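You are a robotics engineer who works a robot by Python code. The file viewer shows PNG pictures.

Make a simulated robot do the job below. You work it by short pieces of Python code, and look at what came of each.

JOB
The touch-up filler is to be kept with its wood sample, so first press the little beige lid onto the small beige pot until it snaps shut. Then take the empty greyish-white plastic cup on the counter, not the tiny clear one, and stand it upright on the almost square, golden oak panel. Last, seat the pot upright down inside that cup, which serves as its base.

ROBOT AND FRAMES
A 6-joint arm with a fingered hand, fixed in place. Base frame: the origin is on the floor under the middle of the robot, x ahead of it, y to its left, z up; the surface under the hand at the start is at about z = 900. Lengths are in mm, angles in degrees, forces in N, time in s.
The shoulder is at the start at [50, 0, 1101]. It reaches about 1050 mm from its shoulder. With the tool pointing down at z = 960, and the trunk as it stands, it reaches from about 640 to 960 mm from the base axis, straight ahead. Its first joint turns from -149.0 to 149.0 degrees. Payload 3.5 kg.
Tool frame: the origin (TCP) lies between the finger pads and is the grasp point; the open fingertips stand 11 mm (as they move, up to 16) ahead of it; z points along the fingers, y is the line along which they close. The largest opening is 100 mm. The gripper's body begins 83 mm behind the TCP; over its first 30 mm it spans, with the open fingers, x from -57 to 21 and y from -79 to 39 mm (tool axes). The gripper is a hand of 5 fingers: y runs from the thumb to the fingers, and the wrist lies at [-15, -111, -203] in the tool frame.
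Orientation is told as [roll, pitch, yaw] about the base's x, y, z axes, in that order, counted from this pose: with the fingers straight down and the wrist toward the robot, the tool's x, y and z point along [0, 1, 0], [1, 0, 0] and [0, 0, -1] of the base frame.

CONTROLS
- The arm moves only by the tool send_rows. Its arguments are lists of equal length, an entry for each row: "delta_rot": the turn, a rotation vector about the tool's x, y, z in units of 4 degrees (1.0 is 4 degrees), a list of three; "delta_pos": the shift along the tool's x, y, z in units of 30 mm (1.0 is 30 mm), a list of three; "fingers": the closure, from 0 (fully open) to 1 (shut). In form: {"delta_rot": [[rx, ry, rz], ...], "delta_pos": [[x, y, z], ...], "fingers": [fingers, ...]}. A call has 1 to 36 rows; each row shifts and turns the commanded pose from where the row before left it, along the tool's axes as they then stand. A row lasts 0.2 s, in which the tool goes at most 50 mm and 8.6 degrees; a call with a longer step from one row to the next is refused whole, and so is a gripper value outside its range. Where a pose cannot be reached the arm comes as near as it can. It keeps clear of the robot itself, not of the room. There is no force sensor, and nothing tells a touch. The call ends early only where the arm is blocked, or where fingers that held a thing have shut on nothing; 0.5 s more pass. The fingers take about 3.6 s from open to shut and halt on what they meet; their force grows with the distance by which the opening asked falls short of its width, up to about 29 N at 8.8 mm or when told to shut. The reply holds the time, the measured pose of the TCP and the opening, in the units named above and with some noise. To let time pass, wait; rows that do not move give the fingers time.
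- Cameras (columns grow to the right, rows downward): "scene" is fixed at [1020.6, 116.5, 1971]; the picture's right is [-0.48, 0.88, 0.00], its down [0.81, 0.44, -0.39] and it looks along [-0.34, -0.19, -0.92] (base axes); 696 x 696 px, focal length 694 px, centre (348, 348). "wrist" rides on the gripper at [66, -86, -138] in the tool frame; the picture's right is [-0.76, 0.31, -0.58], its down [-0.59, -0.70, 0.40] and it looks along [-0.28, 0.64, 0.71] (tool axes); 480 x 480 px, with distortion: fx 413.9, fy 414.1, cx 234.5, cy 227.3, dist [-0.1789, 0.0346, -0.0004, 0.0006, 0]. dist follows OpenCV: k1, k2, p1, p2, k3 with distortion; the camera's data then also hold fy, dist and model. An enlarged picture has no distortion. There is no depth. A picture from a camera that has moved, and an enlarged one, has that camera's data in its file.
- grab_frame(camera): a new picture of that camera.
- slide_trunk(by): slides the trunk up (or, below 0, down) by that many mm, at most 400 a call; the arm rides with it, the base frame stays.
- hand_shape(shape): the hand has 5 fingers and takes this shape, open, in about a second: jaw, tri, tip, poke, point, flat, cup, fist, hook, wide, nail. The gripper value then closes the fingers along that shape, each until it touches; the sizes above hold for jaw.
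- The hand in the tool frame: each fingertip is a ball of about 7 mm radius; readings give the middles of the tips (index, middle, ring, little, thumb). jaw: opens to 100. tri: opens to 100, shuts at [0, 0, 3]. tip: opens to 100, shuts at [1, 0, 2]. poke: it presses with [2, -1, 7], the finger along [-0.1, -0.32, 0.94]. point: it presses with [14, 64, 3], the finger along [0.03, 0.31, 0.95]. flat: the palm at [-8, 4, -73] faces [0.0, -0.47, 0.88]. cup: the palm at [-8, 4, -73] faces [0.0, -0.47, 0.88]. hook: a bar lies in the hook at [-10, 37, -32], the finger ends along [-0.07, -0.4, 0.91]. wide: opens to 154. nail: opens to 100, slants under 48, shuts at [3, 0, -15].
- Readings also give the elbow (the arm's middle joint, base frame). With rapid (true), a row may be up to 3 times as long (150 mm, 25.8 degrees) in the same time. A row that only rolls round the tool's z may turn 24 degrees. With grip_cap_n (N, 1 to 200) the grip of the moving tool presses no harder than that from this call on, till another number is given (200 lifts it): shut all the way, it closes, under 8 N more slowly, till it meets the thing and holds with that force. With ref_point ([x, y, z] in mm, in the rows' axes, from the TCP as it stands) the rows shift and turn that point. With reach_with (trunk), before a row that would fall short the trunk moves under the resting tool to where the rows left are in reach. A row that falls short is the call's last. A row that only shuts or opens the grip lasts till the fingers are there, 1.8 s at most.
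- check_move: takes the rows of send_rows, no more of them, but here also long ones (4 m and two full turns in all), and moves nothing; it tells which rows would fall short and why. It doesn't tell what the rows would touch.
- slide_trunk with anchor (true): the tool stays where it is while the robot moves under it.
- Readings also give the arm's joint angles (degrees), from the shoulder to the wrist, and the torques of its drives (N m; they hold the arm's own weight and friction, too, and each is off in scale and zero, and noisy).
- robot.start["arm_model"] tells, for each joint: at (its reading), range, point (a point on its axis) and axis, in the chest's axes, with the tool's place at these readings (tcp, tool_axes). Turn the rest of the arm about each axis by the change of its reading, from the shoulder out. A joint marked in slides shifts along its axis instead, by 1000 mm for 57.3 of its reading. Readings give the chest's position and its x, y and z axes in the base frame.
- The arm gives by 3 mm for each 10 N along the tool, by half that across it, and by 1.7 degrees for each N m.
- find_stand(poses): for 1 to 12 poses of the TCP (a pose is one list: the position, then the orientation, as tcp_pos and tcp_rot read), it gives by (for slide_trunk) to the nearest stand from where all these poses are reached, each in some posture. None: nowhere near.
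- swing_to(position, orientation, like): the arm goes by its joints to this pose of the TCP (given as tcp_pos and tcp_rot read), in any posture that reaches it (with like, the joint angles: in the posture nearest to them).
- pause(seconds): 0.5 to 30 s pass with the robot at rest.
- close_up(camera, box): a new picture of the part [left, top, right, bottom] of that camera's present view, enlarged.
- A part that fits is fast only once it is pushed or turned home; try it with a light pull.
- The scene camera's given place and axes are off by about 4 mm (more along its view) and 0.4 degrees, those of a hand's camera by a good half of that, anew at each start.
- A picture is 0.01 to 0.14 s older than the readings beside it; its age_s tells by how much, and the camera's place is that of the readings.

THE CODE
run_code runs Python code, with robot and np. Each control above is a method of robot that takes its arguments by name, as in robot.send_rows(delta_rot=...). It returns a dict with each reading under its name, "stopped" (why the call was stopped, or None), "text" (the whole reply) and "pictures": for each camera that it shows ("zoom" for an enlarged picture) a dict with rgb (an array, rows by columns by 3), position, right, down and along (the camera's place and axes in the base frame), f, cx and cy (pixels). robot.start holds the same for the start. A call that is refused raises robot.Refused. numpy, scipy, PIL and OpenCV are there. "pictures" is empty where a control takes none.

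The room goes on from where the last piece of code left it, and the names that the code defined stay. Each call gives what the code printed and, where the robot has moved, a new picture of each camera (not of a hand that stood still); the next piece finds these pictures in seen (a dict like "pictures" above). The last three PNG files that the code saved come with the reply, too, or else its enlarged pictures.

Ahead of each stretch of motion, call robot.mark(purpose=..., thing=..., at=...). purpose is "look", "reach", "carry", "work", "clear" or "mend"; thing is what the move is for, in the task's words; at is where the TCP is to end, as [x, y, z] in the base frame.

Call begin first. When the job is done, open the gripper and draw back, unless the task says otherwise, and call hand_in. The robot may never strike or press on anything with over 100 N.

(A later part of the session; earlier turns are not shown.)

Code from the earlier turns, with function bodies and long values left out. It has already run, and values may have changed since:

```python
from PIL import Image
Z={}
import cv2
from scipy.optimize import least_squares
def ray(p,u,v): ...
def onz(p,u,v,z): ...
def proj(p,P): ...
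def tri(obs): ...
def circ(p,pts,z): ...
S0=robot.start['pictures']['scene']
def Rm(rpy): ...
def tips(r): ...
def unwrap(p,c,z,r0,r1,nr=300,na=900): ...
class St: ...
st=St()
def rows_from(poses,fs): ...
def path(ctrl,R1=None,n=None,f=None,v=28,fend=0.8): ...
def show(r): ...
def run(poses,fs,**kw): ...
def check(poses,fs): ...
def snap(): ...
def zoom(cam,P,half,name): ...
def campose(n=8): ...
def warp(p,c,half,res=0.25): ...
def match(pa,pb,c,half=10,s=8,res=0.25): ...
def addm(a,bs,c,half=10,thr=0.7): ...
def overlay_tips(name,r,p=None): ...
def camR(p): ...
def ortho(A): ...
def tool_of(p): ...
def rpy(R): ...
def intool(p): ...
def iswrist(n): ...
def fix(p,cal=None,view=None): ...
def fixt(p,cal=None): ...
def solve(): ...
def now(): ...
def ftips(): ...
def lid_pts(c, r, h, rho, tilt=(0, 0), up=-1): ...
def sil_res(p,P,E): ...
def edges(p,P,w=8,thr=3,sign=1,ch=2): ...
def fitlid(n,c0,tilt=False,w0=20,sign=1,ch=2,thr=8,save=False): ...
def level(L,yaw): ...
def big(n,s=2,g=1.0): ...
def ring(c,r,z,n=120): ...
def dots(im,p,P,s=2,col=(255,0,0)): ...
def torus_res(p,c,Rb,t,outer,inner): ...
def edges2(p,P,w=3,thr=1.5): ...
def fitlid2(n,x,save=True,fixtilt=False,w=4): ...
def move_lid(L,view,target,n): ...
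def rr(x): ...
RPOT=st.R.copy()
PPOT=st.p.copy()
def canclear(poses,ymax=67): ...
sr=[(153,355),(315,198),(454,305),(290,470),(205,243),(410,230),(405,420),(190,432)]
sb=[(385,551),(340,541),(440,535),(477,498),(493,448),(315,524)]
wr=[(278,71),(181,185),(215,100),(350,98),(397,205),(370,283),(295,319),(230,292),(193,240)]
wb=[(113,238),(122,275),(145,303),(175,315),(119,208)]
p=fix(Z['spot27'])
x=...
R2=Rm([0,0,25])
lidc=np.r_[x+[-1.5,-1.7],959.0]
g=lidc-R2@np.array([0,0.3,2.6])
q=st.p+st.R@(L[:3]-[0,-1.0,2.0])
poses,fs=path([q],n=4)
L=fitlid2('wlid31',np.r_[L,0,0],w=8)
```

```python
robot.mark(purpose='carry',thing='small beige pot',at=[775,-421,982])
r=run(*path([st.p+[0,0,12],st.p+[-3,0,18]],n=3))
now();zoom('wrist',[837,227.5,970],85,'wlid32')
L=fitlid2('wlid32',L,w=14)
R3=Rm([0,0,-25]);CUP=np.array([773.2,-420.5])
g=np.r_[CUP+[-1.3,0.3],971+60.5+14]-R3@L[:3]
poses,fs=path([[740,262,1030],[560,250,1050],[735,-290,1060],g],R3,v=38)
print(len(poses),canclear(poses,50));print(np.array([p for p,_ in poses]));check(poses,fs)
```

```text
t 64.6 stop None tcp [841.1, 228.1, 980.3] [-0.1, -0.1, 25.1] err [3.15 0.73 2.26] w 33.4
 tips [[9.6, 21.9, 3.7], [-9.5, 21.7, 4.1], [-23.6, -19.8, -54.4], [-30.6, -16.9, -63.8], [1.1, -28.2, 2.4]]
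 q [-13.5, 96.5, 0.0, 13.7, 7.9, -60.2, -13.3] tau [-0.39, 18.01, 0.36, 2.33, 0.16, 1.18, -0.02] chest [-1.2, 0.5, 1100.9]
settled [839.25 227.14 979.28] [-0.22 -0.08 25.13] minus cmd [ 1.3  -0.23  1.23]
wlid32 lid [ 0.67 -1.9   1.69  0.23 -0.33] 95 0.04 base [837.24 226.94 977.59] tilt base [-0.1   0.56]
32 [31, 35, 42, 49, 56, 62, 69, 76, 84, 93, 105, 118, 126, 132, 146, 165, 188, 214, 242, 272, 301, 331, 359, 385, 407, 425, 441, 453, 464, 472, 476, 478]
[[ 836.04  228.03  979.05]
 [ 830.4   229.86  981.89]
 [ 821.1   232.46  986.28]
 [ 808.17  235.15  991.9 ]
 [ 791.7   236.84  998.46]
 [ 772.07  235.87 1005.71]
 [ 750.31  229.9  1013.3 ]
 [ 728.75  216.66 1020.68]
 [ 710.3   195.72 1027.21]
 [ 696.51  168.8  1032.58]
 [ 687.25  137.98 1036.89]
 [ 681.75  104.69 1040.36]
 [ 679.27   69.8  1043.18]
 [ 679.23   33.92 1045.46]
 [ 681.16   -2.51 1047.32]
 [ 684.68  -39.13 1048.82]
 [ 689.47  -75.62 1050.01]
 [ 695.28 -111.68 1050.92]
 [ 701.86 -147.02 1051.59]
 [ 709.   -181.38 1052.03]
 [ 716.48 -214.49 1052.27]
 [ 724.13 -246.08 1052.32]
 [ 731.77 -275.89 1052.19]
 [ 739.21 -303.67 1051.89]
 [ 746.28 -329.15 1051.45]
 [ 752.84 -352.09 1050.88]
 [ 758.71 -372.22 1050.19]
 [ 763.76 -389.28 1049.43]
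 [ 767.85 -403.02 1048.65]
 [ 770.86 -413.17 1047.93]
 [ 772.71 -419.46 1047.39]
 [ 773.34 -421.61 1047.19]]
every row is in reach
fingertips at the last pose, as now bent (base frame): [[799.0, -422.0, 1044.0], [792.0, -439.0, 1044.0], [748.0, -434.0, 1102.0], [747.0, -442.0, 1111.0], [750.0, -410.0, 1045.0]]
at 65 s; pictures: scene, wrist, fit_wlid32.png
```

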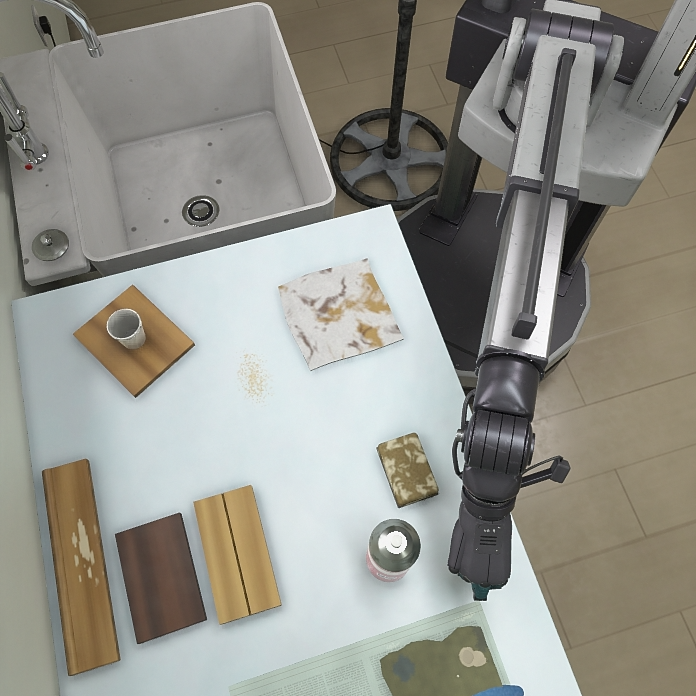

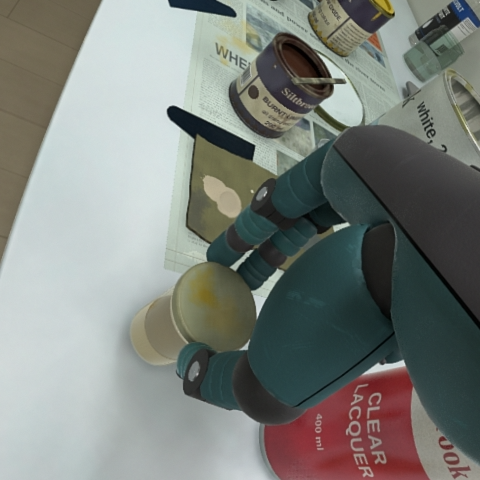

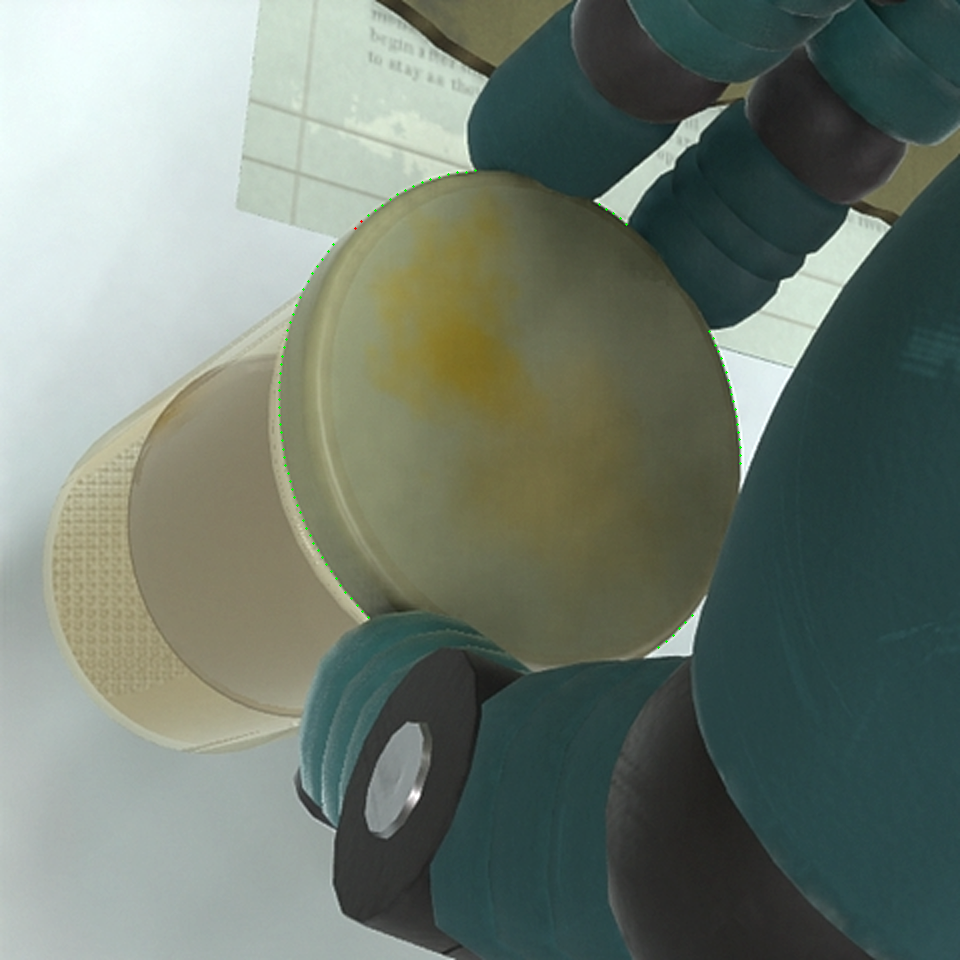

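```python
poses,fs=path([[745,245,1030],[590,240,1050],[735,-290,1060],g],R3,v=40)
print(min(canclear(poses,50)))
r=run(poses,fs)
now();zoom('wrist',[773,-420.5,1040],85,'wlid33');zoom('wrist',[773,-420.5,965],85,'wcup33');zoom('scene',[773,-420.5,985],50,'scup33')
L=fitlid2('wlid33',L,w=14,save=False)
```

```text
31
t 71.7 stop None tcp [775.4, -421.5, 1047.7] [-0.2, -0.2, -25.1] err [2.06 0.11 0.51] w 33.0
 tips [[9.6, 21.9, 3.7], [-9.3, 20.8, 4.7], [-21.6, -18.8, -54.9], [-31.5, -16.7, -63.0], [0.7, -27.8, 2.9]]
 q [32.0, 101.6, 0.0, 15.1, 4.5, -64.6, -7.6] tau [-0.77, 18.58, 0.33, 4.56, -0.01, 1.22, 0.02] chest [-1.3, 0.8, 1099.9]
settled [ 771.68 -421.09 1047.9 ] [ -0.06  -0.28 -25.05] minus cmd [-1.66  0.53  0.71]
wlid33 lid [ 1.03 -1.92  1.93  0.29  0.4 ] 94 0.02 base [ 770.39 -419.34 1045.96] tilt base [-0.14 -0.31]
at 72 s; pictures: scene, wrist, 222_zoom.png, 223_zoom.png, 224_zoom.png
```

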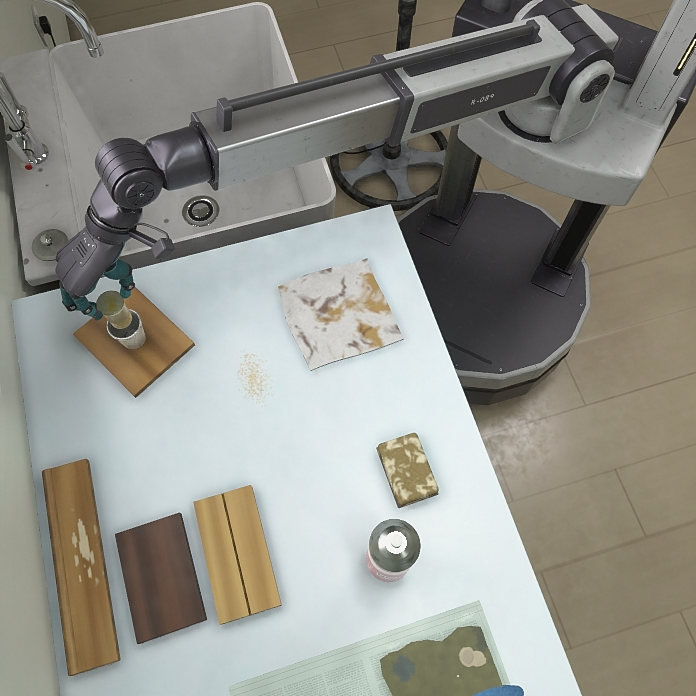

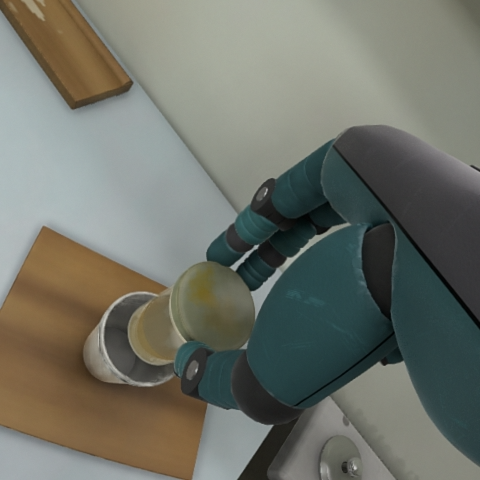

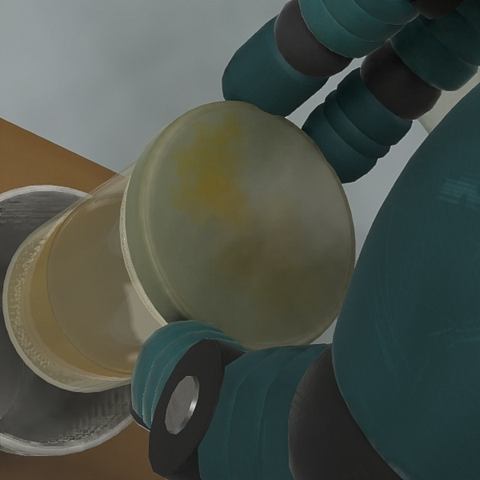

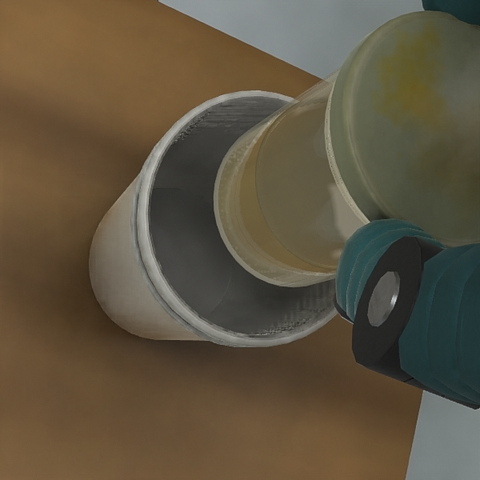

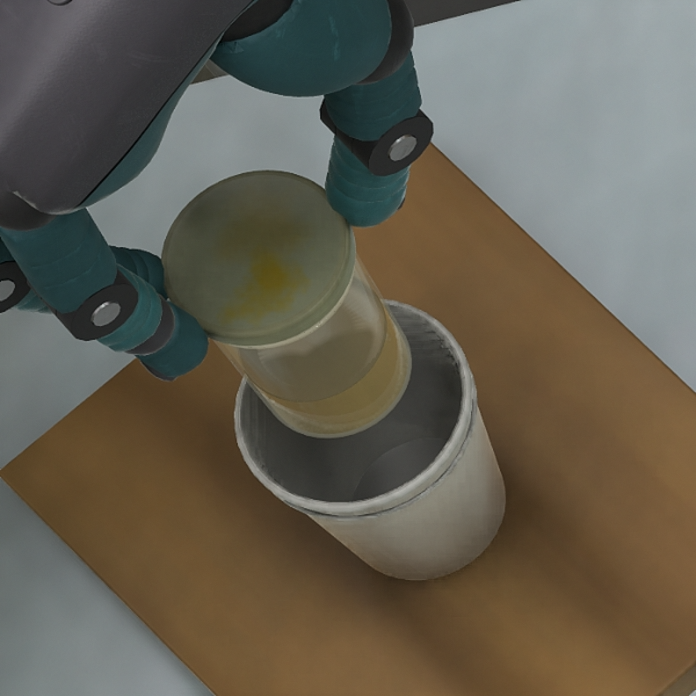

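```python
pw=fix(Z['wcup33']);ps=fix(Z['scup33'])
for z in (968,970,972):print('rim',z,circ(pw,[(250,90),(200,106),(160,143),(136,205),(150,275),(190,324),(255,347),(310,334)],z),circ(ps,[(234,420),(252,470),(340,516),(420,490),(465,440),(476,385),(450,330),(400,301)],z))
print('cup base',circ(pw,[(89,262),(98,300),(122,328),(152,340),(95,232)],911.5),circ(ps,[(420,580),(385,573),(462,568),(493,538),(506,498)],911.5))
for z in (984,986,988):print('pot base',z,circ(pw,[(214,200),(221,235),(245,268),(290,287),(220,168)],z),circ(ps,[(330,438),(292,430),(370,428),(400,400),(412,360)],z))
p=ps;x=np.array([772,-420.])
for w in (14,5):
    E=edges2(p,lid_pts(np.r_[x,1046],20.19,4.87,1.2,up=1),w=w)
    s=least_squares(lambda x:sil_res(p,lid_pts(np.r_[x,1046],20.19,4.87,1.2,up=1),E),x,loss='soft_l1',f_scale=0.5);x=s.x
print('lid scene',x)
```

```text
rim 968 (array([ 771.98, -421.13]), np.float64(27.30127406346793), np.float64(0.20769192515769125)) (array([ 772.77, -420.71]), np.float64(27.461743910112535), np.float64(0.20874444642734213))
rim 970 (array([ 771.5 , -420.25]), np.float64(27.051187603294213), np.float64(0.20578941547075963)) (array([ 773.27, -419.64]), np.float64(27.407029883484604), np.float64(0.2083285497079958))
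rim 972 (array([ 771.02, -419.36]), np.float64(26.801101143122313), np.float64(0.20388690578387622)) (array([ 773.76, -418.57]), np.float64(27.35231585686274), np.float64(0.20791265298862044))
cup base (array([ 772.01, -421.22]), np.float64(19.907739545400293), np.float64(0.022115613756443577)) (array([ 773.04, -420.25]), np.float64(18.924425529754398), np.float64(0.10202404361511577))
pot base 984 (array([ 771.24, -420.63]), np.float64(16.999646294349574), np.float64(0.03562766649255998)) (array([ 771.61, -420.94]), np.float64(16.85076435039083), np.float64(0.08400347678940152))
pot base 986 (array([ 770.73, -419.68]), np.float64(16.831611373173242), np.float64(0.03527550080472352)) (array([ 772.12, -419.85]), np.float64(16.816647562109583), np.float64(0.08383339970676162))
pot base 988 (array([ 770.22, -418.73]), np.float64(16.663576451977494), np.float64(0.03492333511684917)) (array([ 772.62, -418.77]), np.float64(16.7825307737978), np.float64(0.08366332262409583))
lid scene [ 772.27 -419.48]
at 72 s; pictures: none, as the robot has not moved
```

```python
q=st.p+[0.9,-0.4,-63]
r=run(*path([[q[0],q[1],st.p[2]-10],q],n=9))
now();zoom('wrist',[773,-420.5,960],100,'wcup34');zoom('scene',[773,-420.5,960],45,'scup34')
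L=fitlid2('wcup34',L,w=8,save=False)
Image.fromarray(big('wcup34',2,1.3)).save('a.png');Image.fromarray(big('scup34',1.4,1.3)).save('b.png')
```

```text
t 73.9 stop None tcp [776.6, -420.5, 984.6] [-0.2, -0.2, -25.1] err [2.36 1.51 0.41] w 32.6
 tips [[9.6, 21.9, 3.7], [-9.1, 21.5, 3.7], [-23.6, -18.9, -55.2], [-31.5, -16.7, -63.0], [0.7, -27.8, 2.9]]
 q [31.9, 96.7, 0.0, 14.6, 4.7, -59.7, -7.9] tau [-0.71, 18.5, 0.32, 2.38, -0.01, 1.28, 0.03] chest [-1.3, 0.8, 1099.9]
settled [ 776.44 -421.98  986.  ] [ -0.08  -0.14 -25.05] minus cmd [2.2  0.04 1.81]
wcup34 lid [ 1.15 -2.4   1.15  0.83  1.39] 99 0.2 base [ 774.76 -419.93  984.85] tilt base [ 0.07 -1.48]
at 74 s; pictures: scene, wrist, a.png, b.png
```

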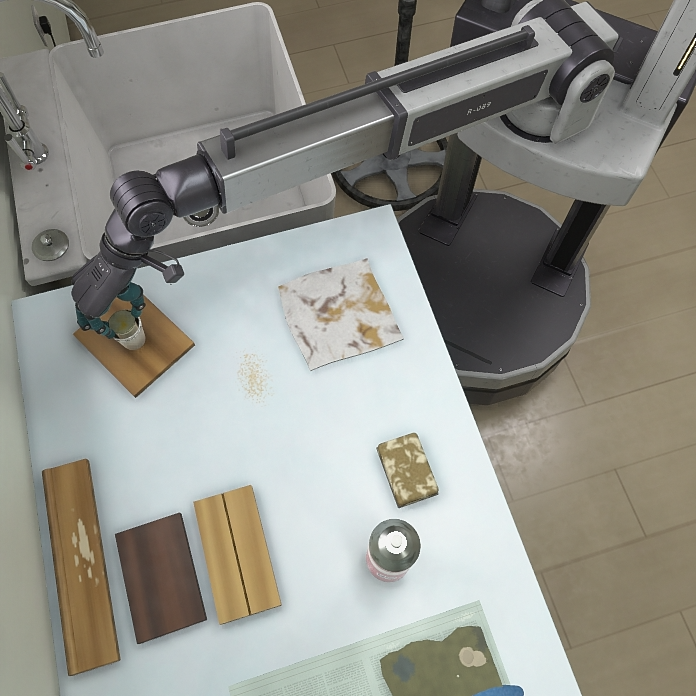

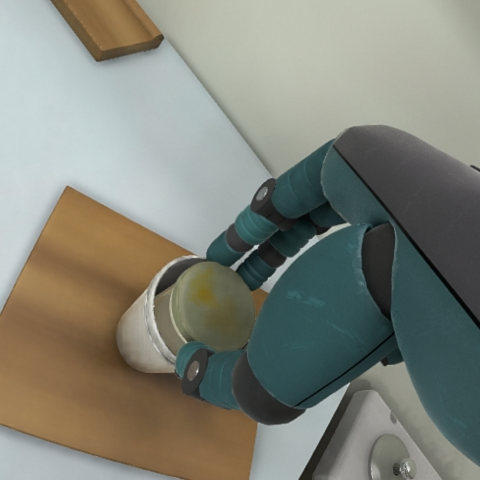

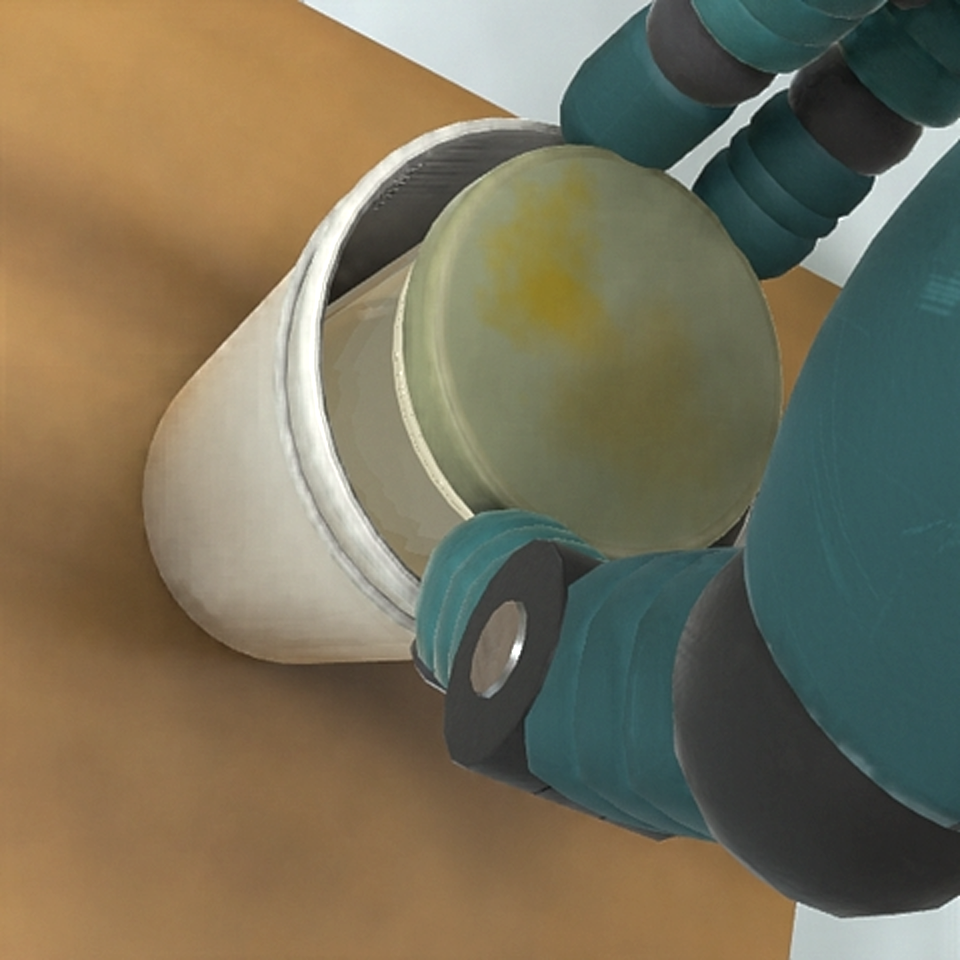

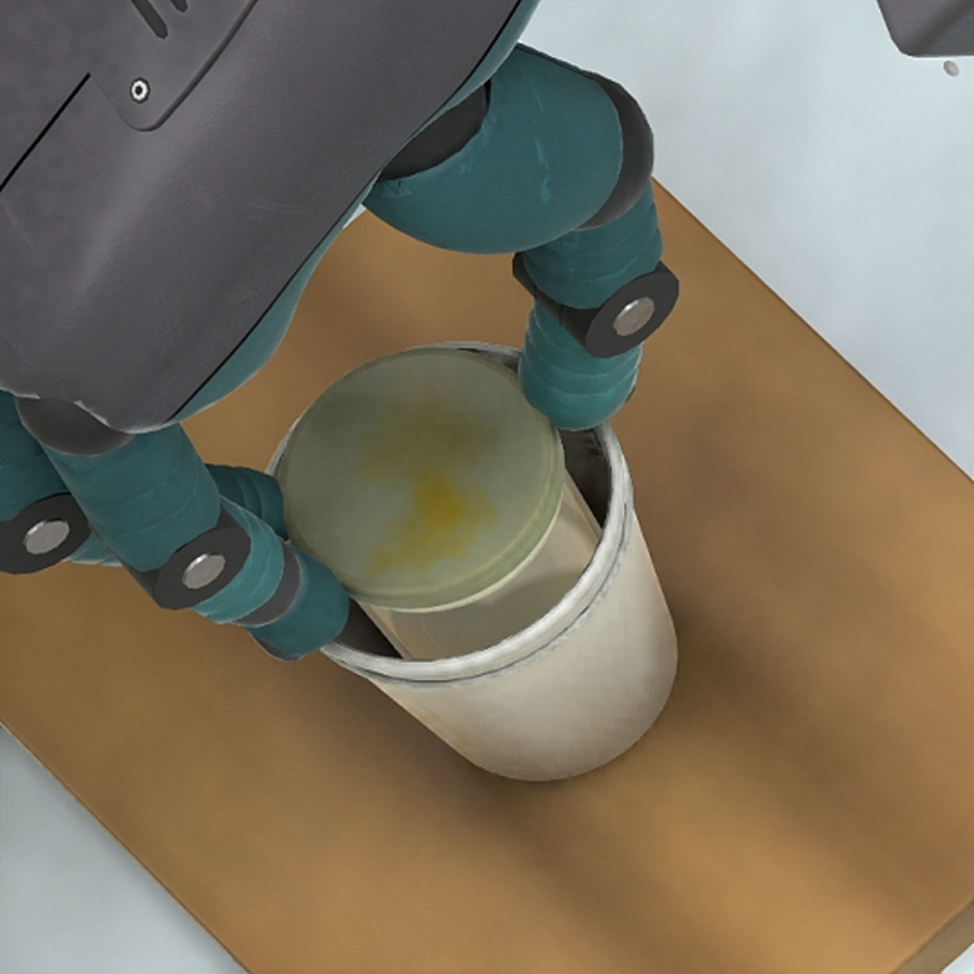

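```python
q=st.p+[0,0,-1.7]
r=run([(q,st.R)],[1.0],grip_cap_n=2)
robot.mark(purpose='clear',thing='small beige pot',at=[715,-385,1085])
r=run([(q,st.R)],[0.45])
now();zoom('wrist',[773,-420.5,960],100,'wcup35');zoom('scene',[773,-420.5,960],45,'scup35');
```

```text
t 74.5 stop None tcp [775.7, -420.9, 983.2] [-0.2, -0.2, -25.1] err [1.46 1.11 0.71] w 34.3
 tips [[8.8, 20.6, 4.1], [-8.7, 21.2, 4.6], [-22.8, -18.6, -53.1], [-32.5, -17.0, -59.8], [-1.2, -29.6, 3.0]]
 q [31.9, 96.6, 0.0, 14.6, 4.7, -59.6, -7.9] tau [-0.66, 17.36, 0.33, 1.42, 0.02, 1.05, 0.02] chest [-1.4, 0.9, 1099.9]
t 76.2 stop None tcp [775.8, -420.8, 982.8] [-0.2, -0.2, -25.1] err [1.56 1.21 0.31] w 55.6
 tips [[9.3, 34.0, 3.7], [-8.7, 35.7, 4.2], [-24.5, -17.0, -41.5], [-32.8, -16.4, -49.2], [0.6, -35.9, 2.9]]
 q [31.9, 96.6, 0.0, 14.6, 4.7, -59.6, -7.9] tau [-0.43, 18.55, 0.39, 2.11, 0.05, 1.2, -0.01] chest [-1.3, 0.9, 1099.9]
settled [ 775.69 -421.09  982.33] [ -0.08  -0.16 -25.05] minus cmd [ 1.45  0.92 -0.16]
at 76 s; pictures: scene, wrist, 236_zoom.png, 237_zoom.png
```

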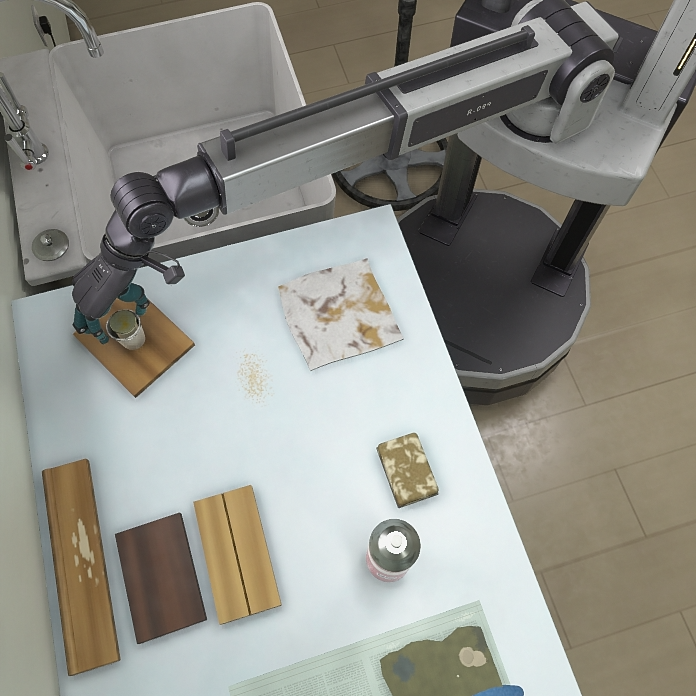

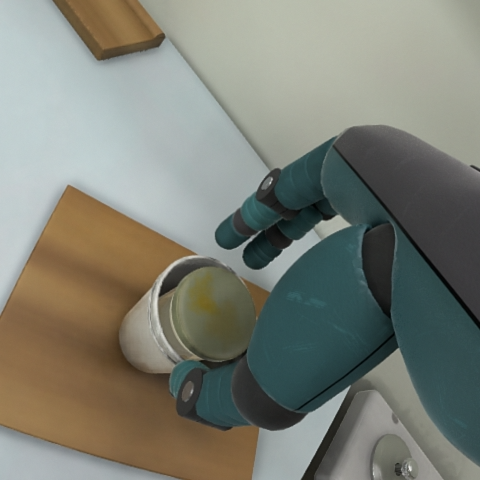

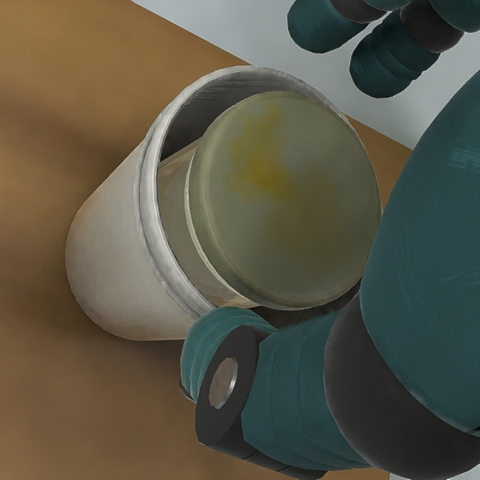

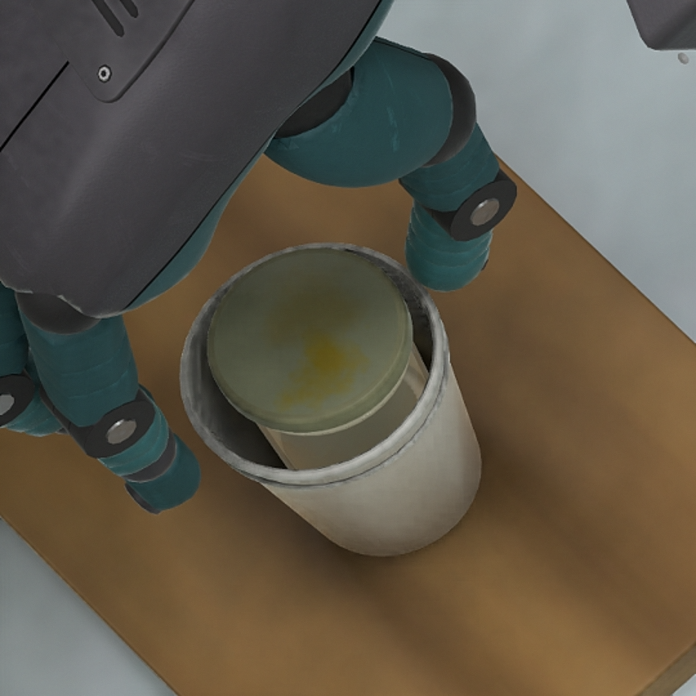

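```python
p=fixt(Z['wcup35']);E0=np.array([(275,90),(225,110),(196,152),(189,195),(205,250),(245,294),(295,310),(340,297),(381,200),(365,150),(330,108)],float)
s=least_squares(lambda x:sil_res(p,lid_pts(x[:3],20.19,4.87,1.2,tilt=x[3:]),E0),[0,-3,5,0,0]);print(s.x)
Lf=fitlid2('wcup35',s.x,w=3)
ps=fix(Z['scup35'])
print('cup rim',circ(ps,[(179,380),(205,445),(290,484),(380,455),(430,405),(449,345),(330,242),(225,285)],970),'base',circ(ps,[(385,556),(345,547),(430,543),(466,510),(482,465)],911.5))
print('cup rim wrist',circ(fix(Z['wcup35']),[(250,66),(200,80),(163,112),(146,175),(160,250),(195,297),(310,87)],970))
```

```text
[-0.17 -4.13  1.26  0.2   0.76]
wcup35 lid [-0.35 -4.2   1.79 -1.4   1.26] 149 0.24 base [ 771.74 -419.63  980.53] tilt base [-1.91 -0.41]
cup rim (array([ 774.37, -420.02]), np.float64(27.29842814277576), np.float64(0.33214981787745523)) base (array([ 774.01, -420.62]), np.float64(19.143465007639055), np.float64(0.14296520931188766))
cup rim wrist (array([ 774.68, -420.02]), np.float64(26.28197769224427), np.float64(0.21028816059778))
at 76 s; pictures: fit_wcup35.png
```

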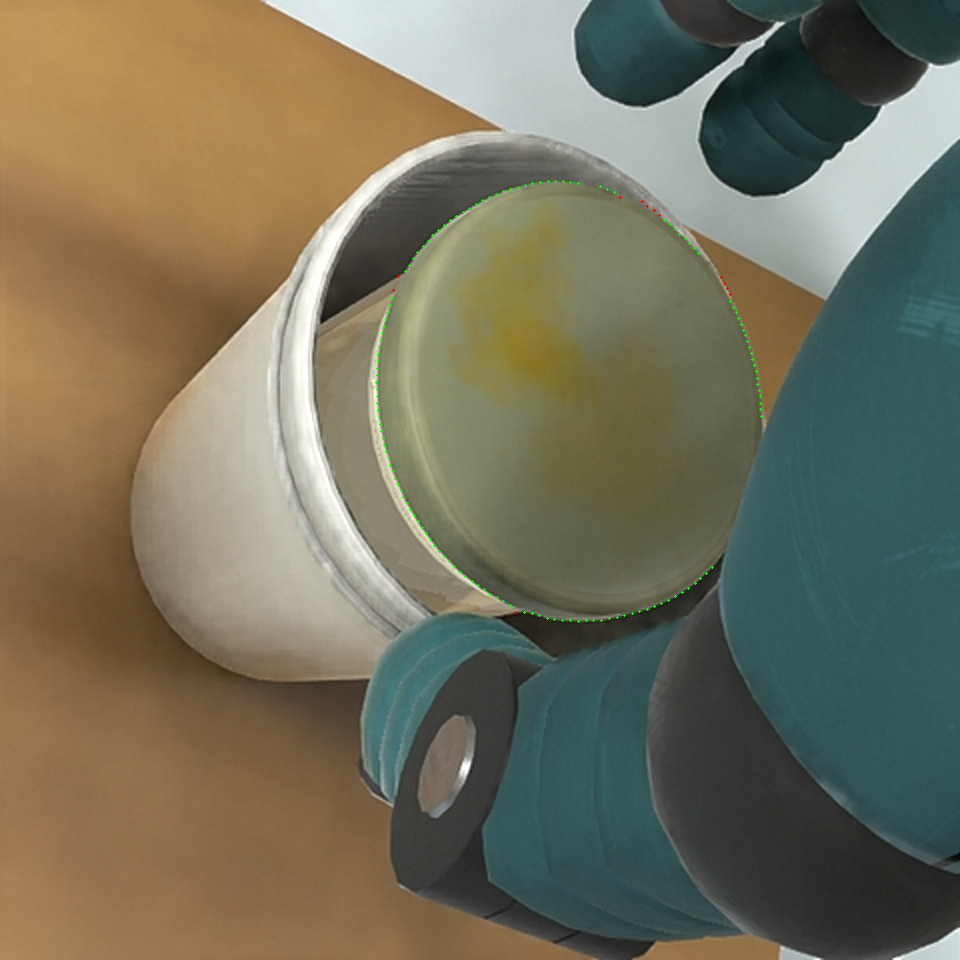

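```python
robot.mark(purpose='clear',thing='small beige pot',at=[735,-395,1080])
poses,fs=path([st.p+[0,0,60],[735,-395,1080]],n=8,f=0.0,fend=1.0)
fs=[0.45,0.45]+list(np.linspace(0.38,0,6))
r=run(poses,fs,grip_cap_n=200)
now();zoom('wrist',[773,-420.5,955],65,'wcup36');zoom('scene',[773,-420.5,950],40,'scup36')
a,b=tool_of(Z['wcup36'])
Lf=fitlid2('wcup36',np.r_[b.T@(np.array([772,-419.7,980.8])-a),0,0],w=10,save=False)
```

```text
t 78.3 stop None tcp [734.9, -393.5, 1081.2] [0.3, -0.1, -25.0] err [-0.1  1.5  1.2] w 97.8
 tips [[8.9, 52.5, 0.7], [-7.4, 55.2, 3.9], [-24.5, -17.0, -41.5], [-33.9, -15.5, -49.3], [-0.3, -55.4, 2.9]]
 q [31.9, 105.0, 0.0, 13.0, 4.6, -68.2, -7.1] tau [-0.44, 17.09, 0.3, 6.25, 0.06, 1.1, -0.04] chest [-1.4, 0.9, 1099.9]
settled [ 735.76 -395.69 1080.63] [  0.22  -0.05 -25.12] minus cmd [ 0.76 -0.69  0.63]
wcup36 lid [-6.83 43.47 99.81 -1.75  0.46] 150 0.12 base [ 772.45 -420.02  980.83] tilt base [-1.92  0.16]
at 78 s; pictures: scene, wrist, 242_zoom.png, 243_zoom.png
```

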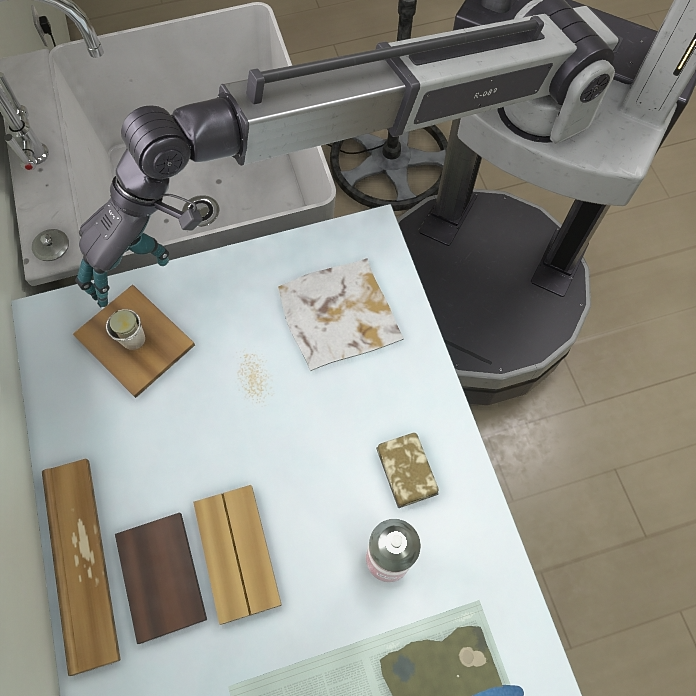

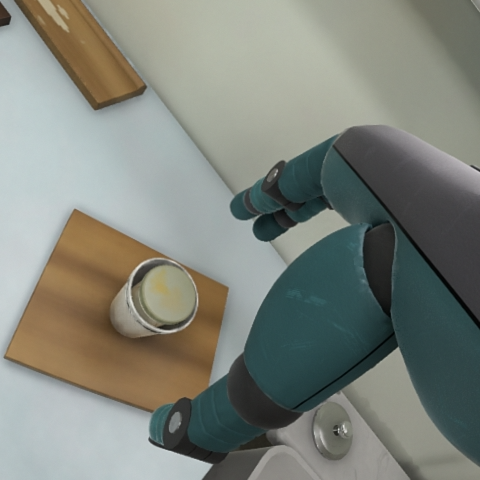

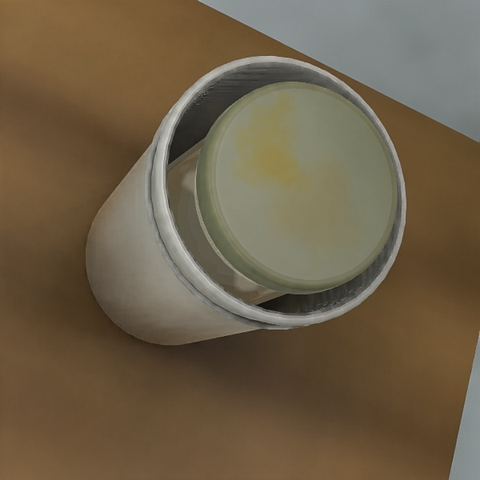

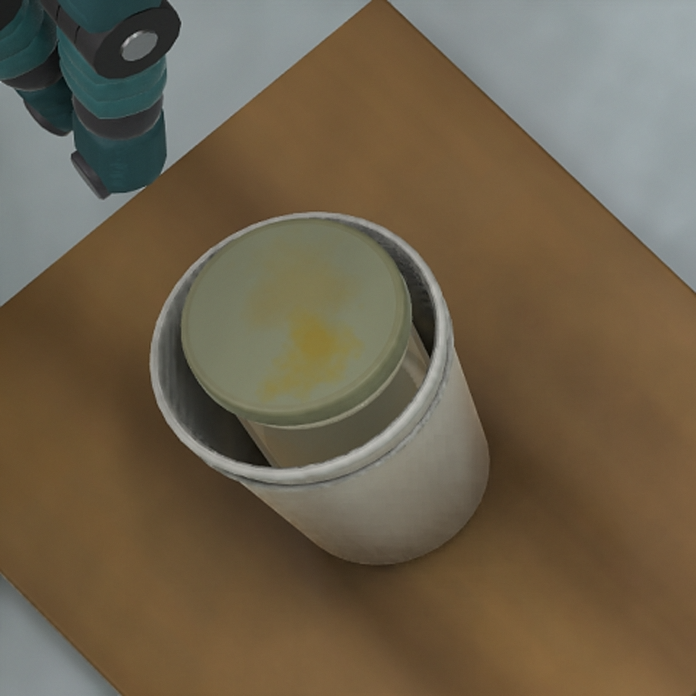

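```python
A=cv2.GaussianBlur(S0['rgb'],(0,0),1).astype(float);B=cv2.GaussianBlur(robot.grab_frame(camera='scene')['pictures']['scene']['rgb'],(0,0),1).astype(float)
B*=np.median(A/np.maximum(B,1))
Image.fromarray(np.clip(np.abs(A-B).max(2)*4,0,255).astype('uint8')).save('diff.png')
```

```text
at 78 s; pictures: diff.png
```

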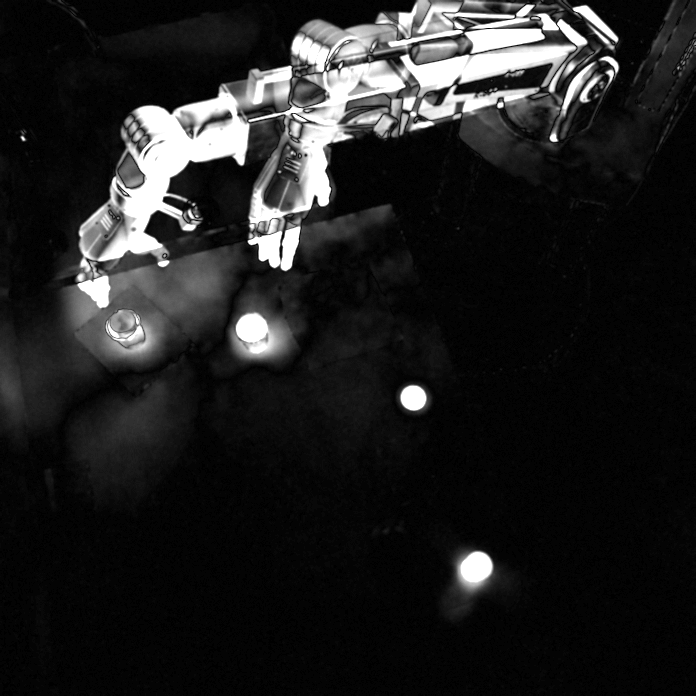

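Request:
hand_in()

```text
Handed in.
```

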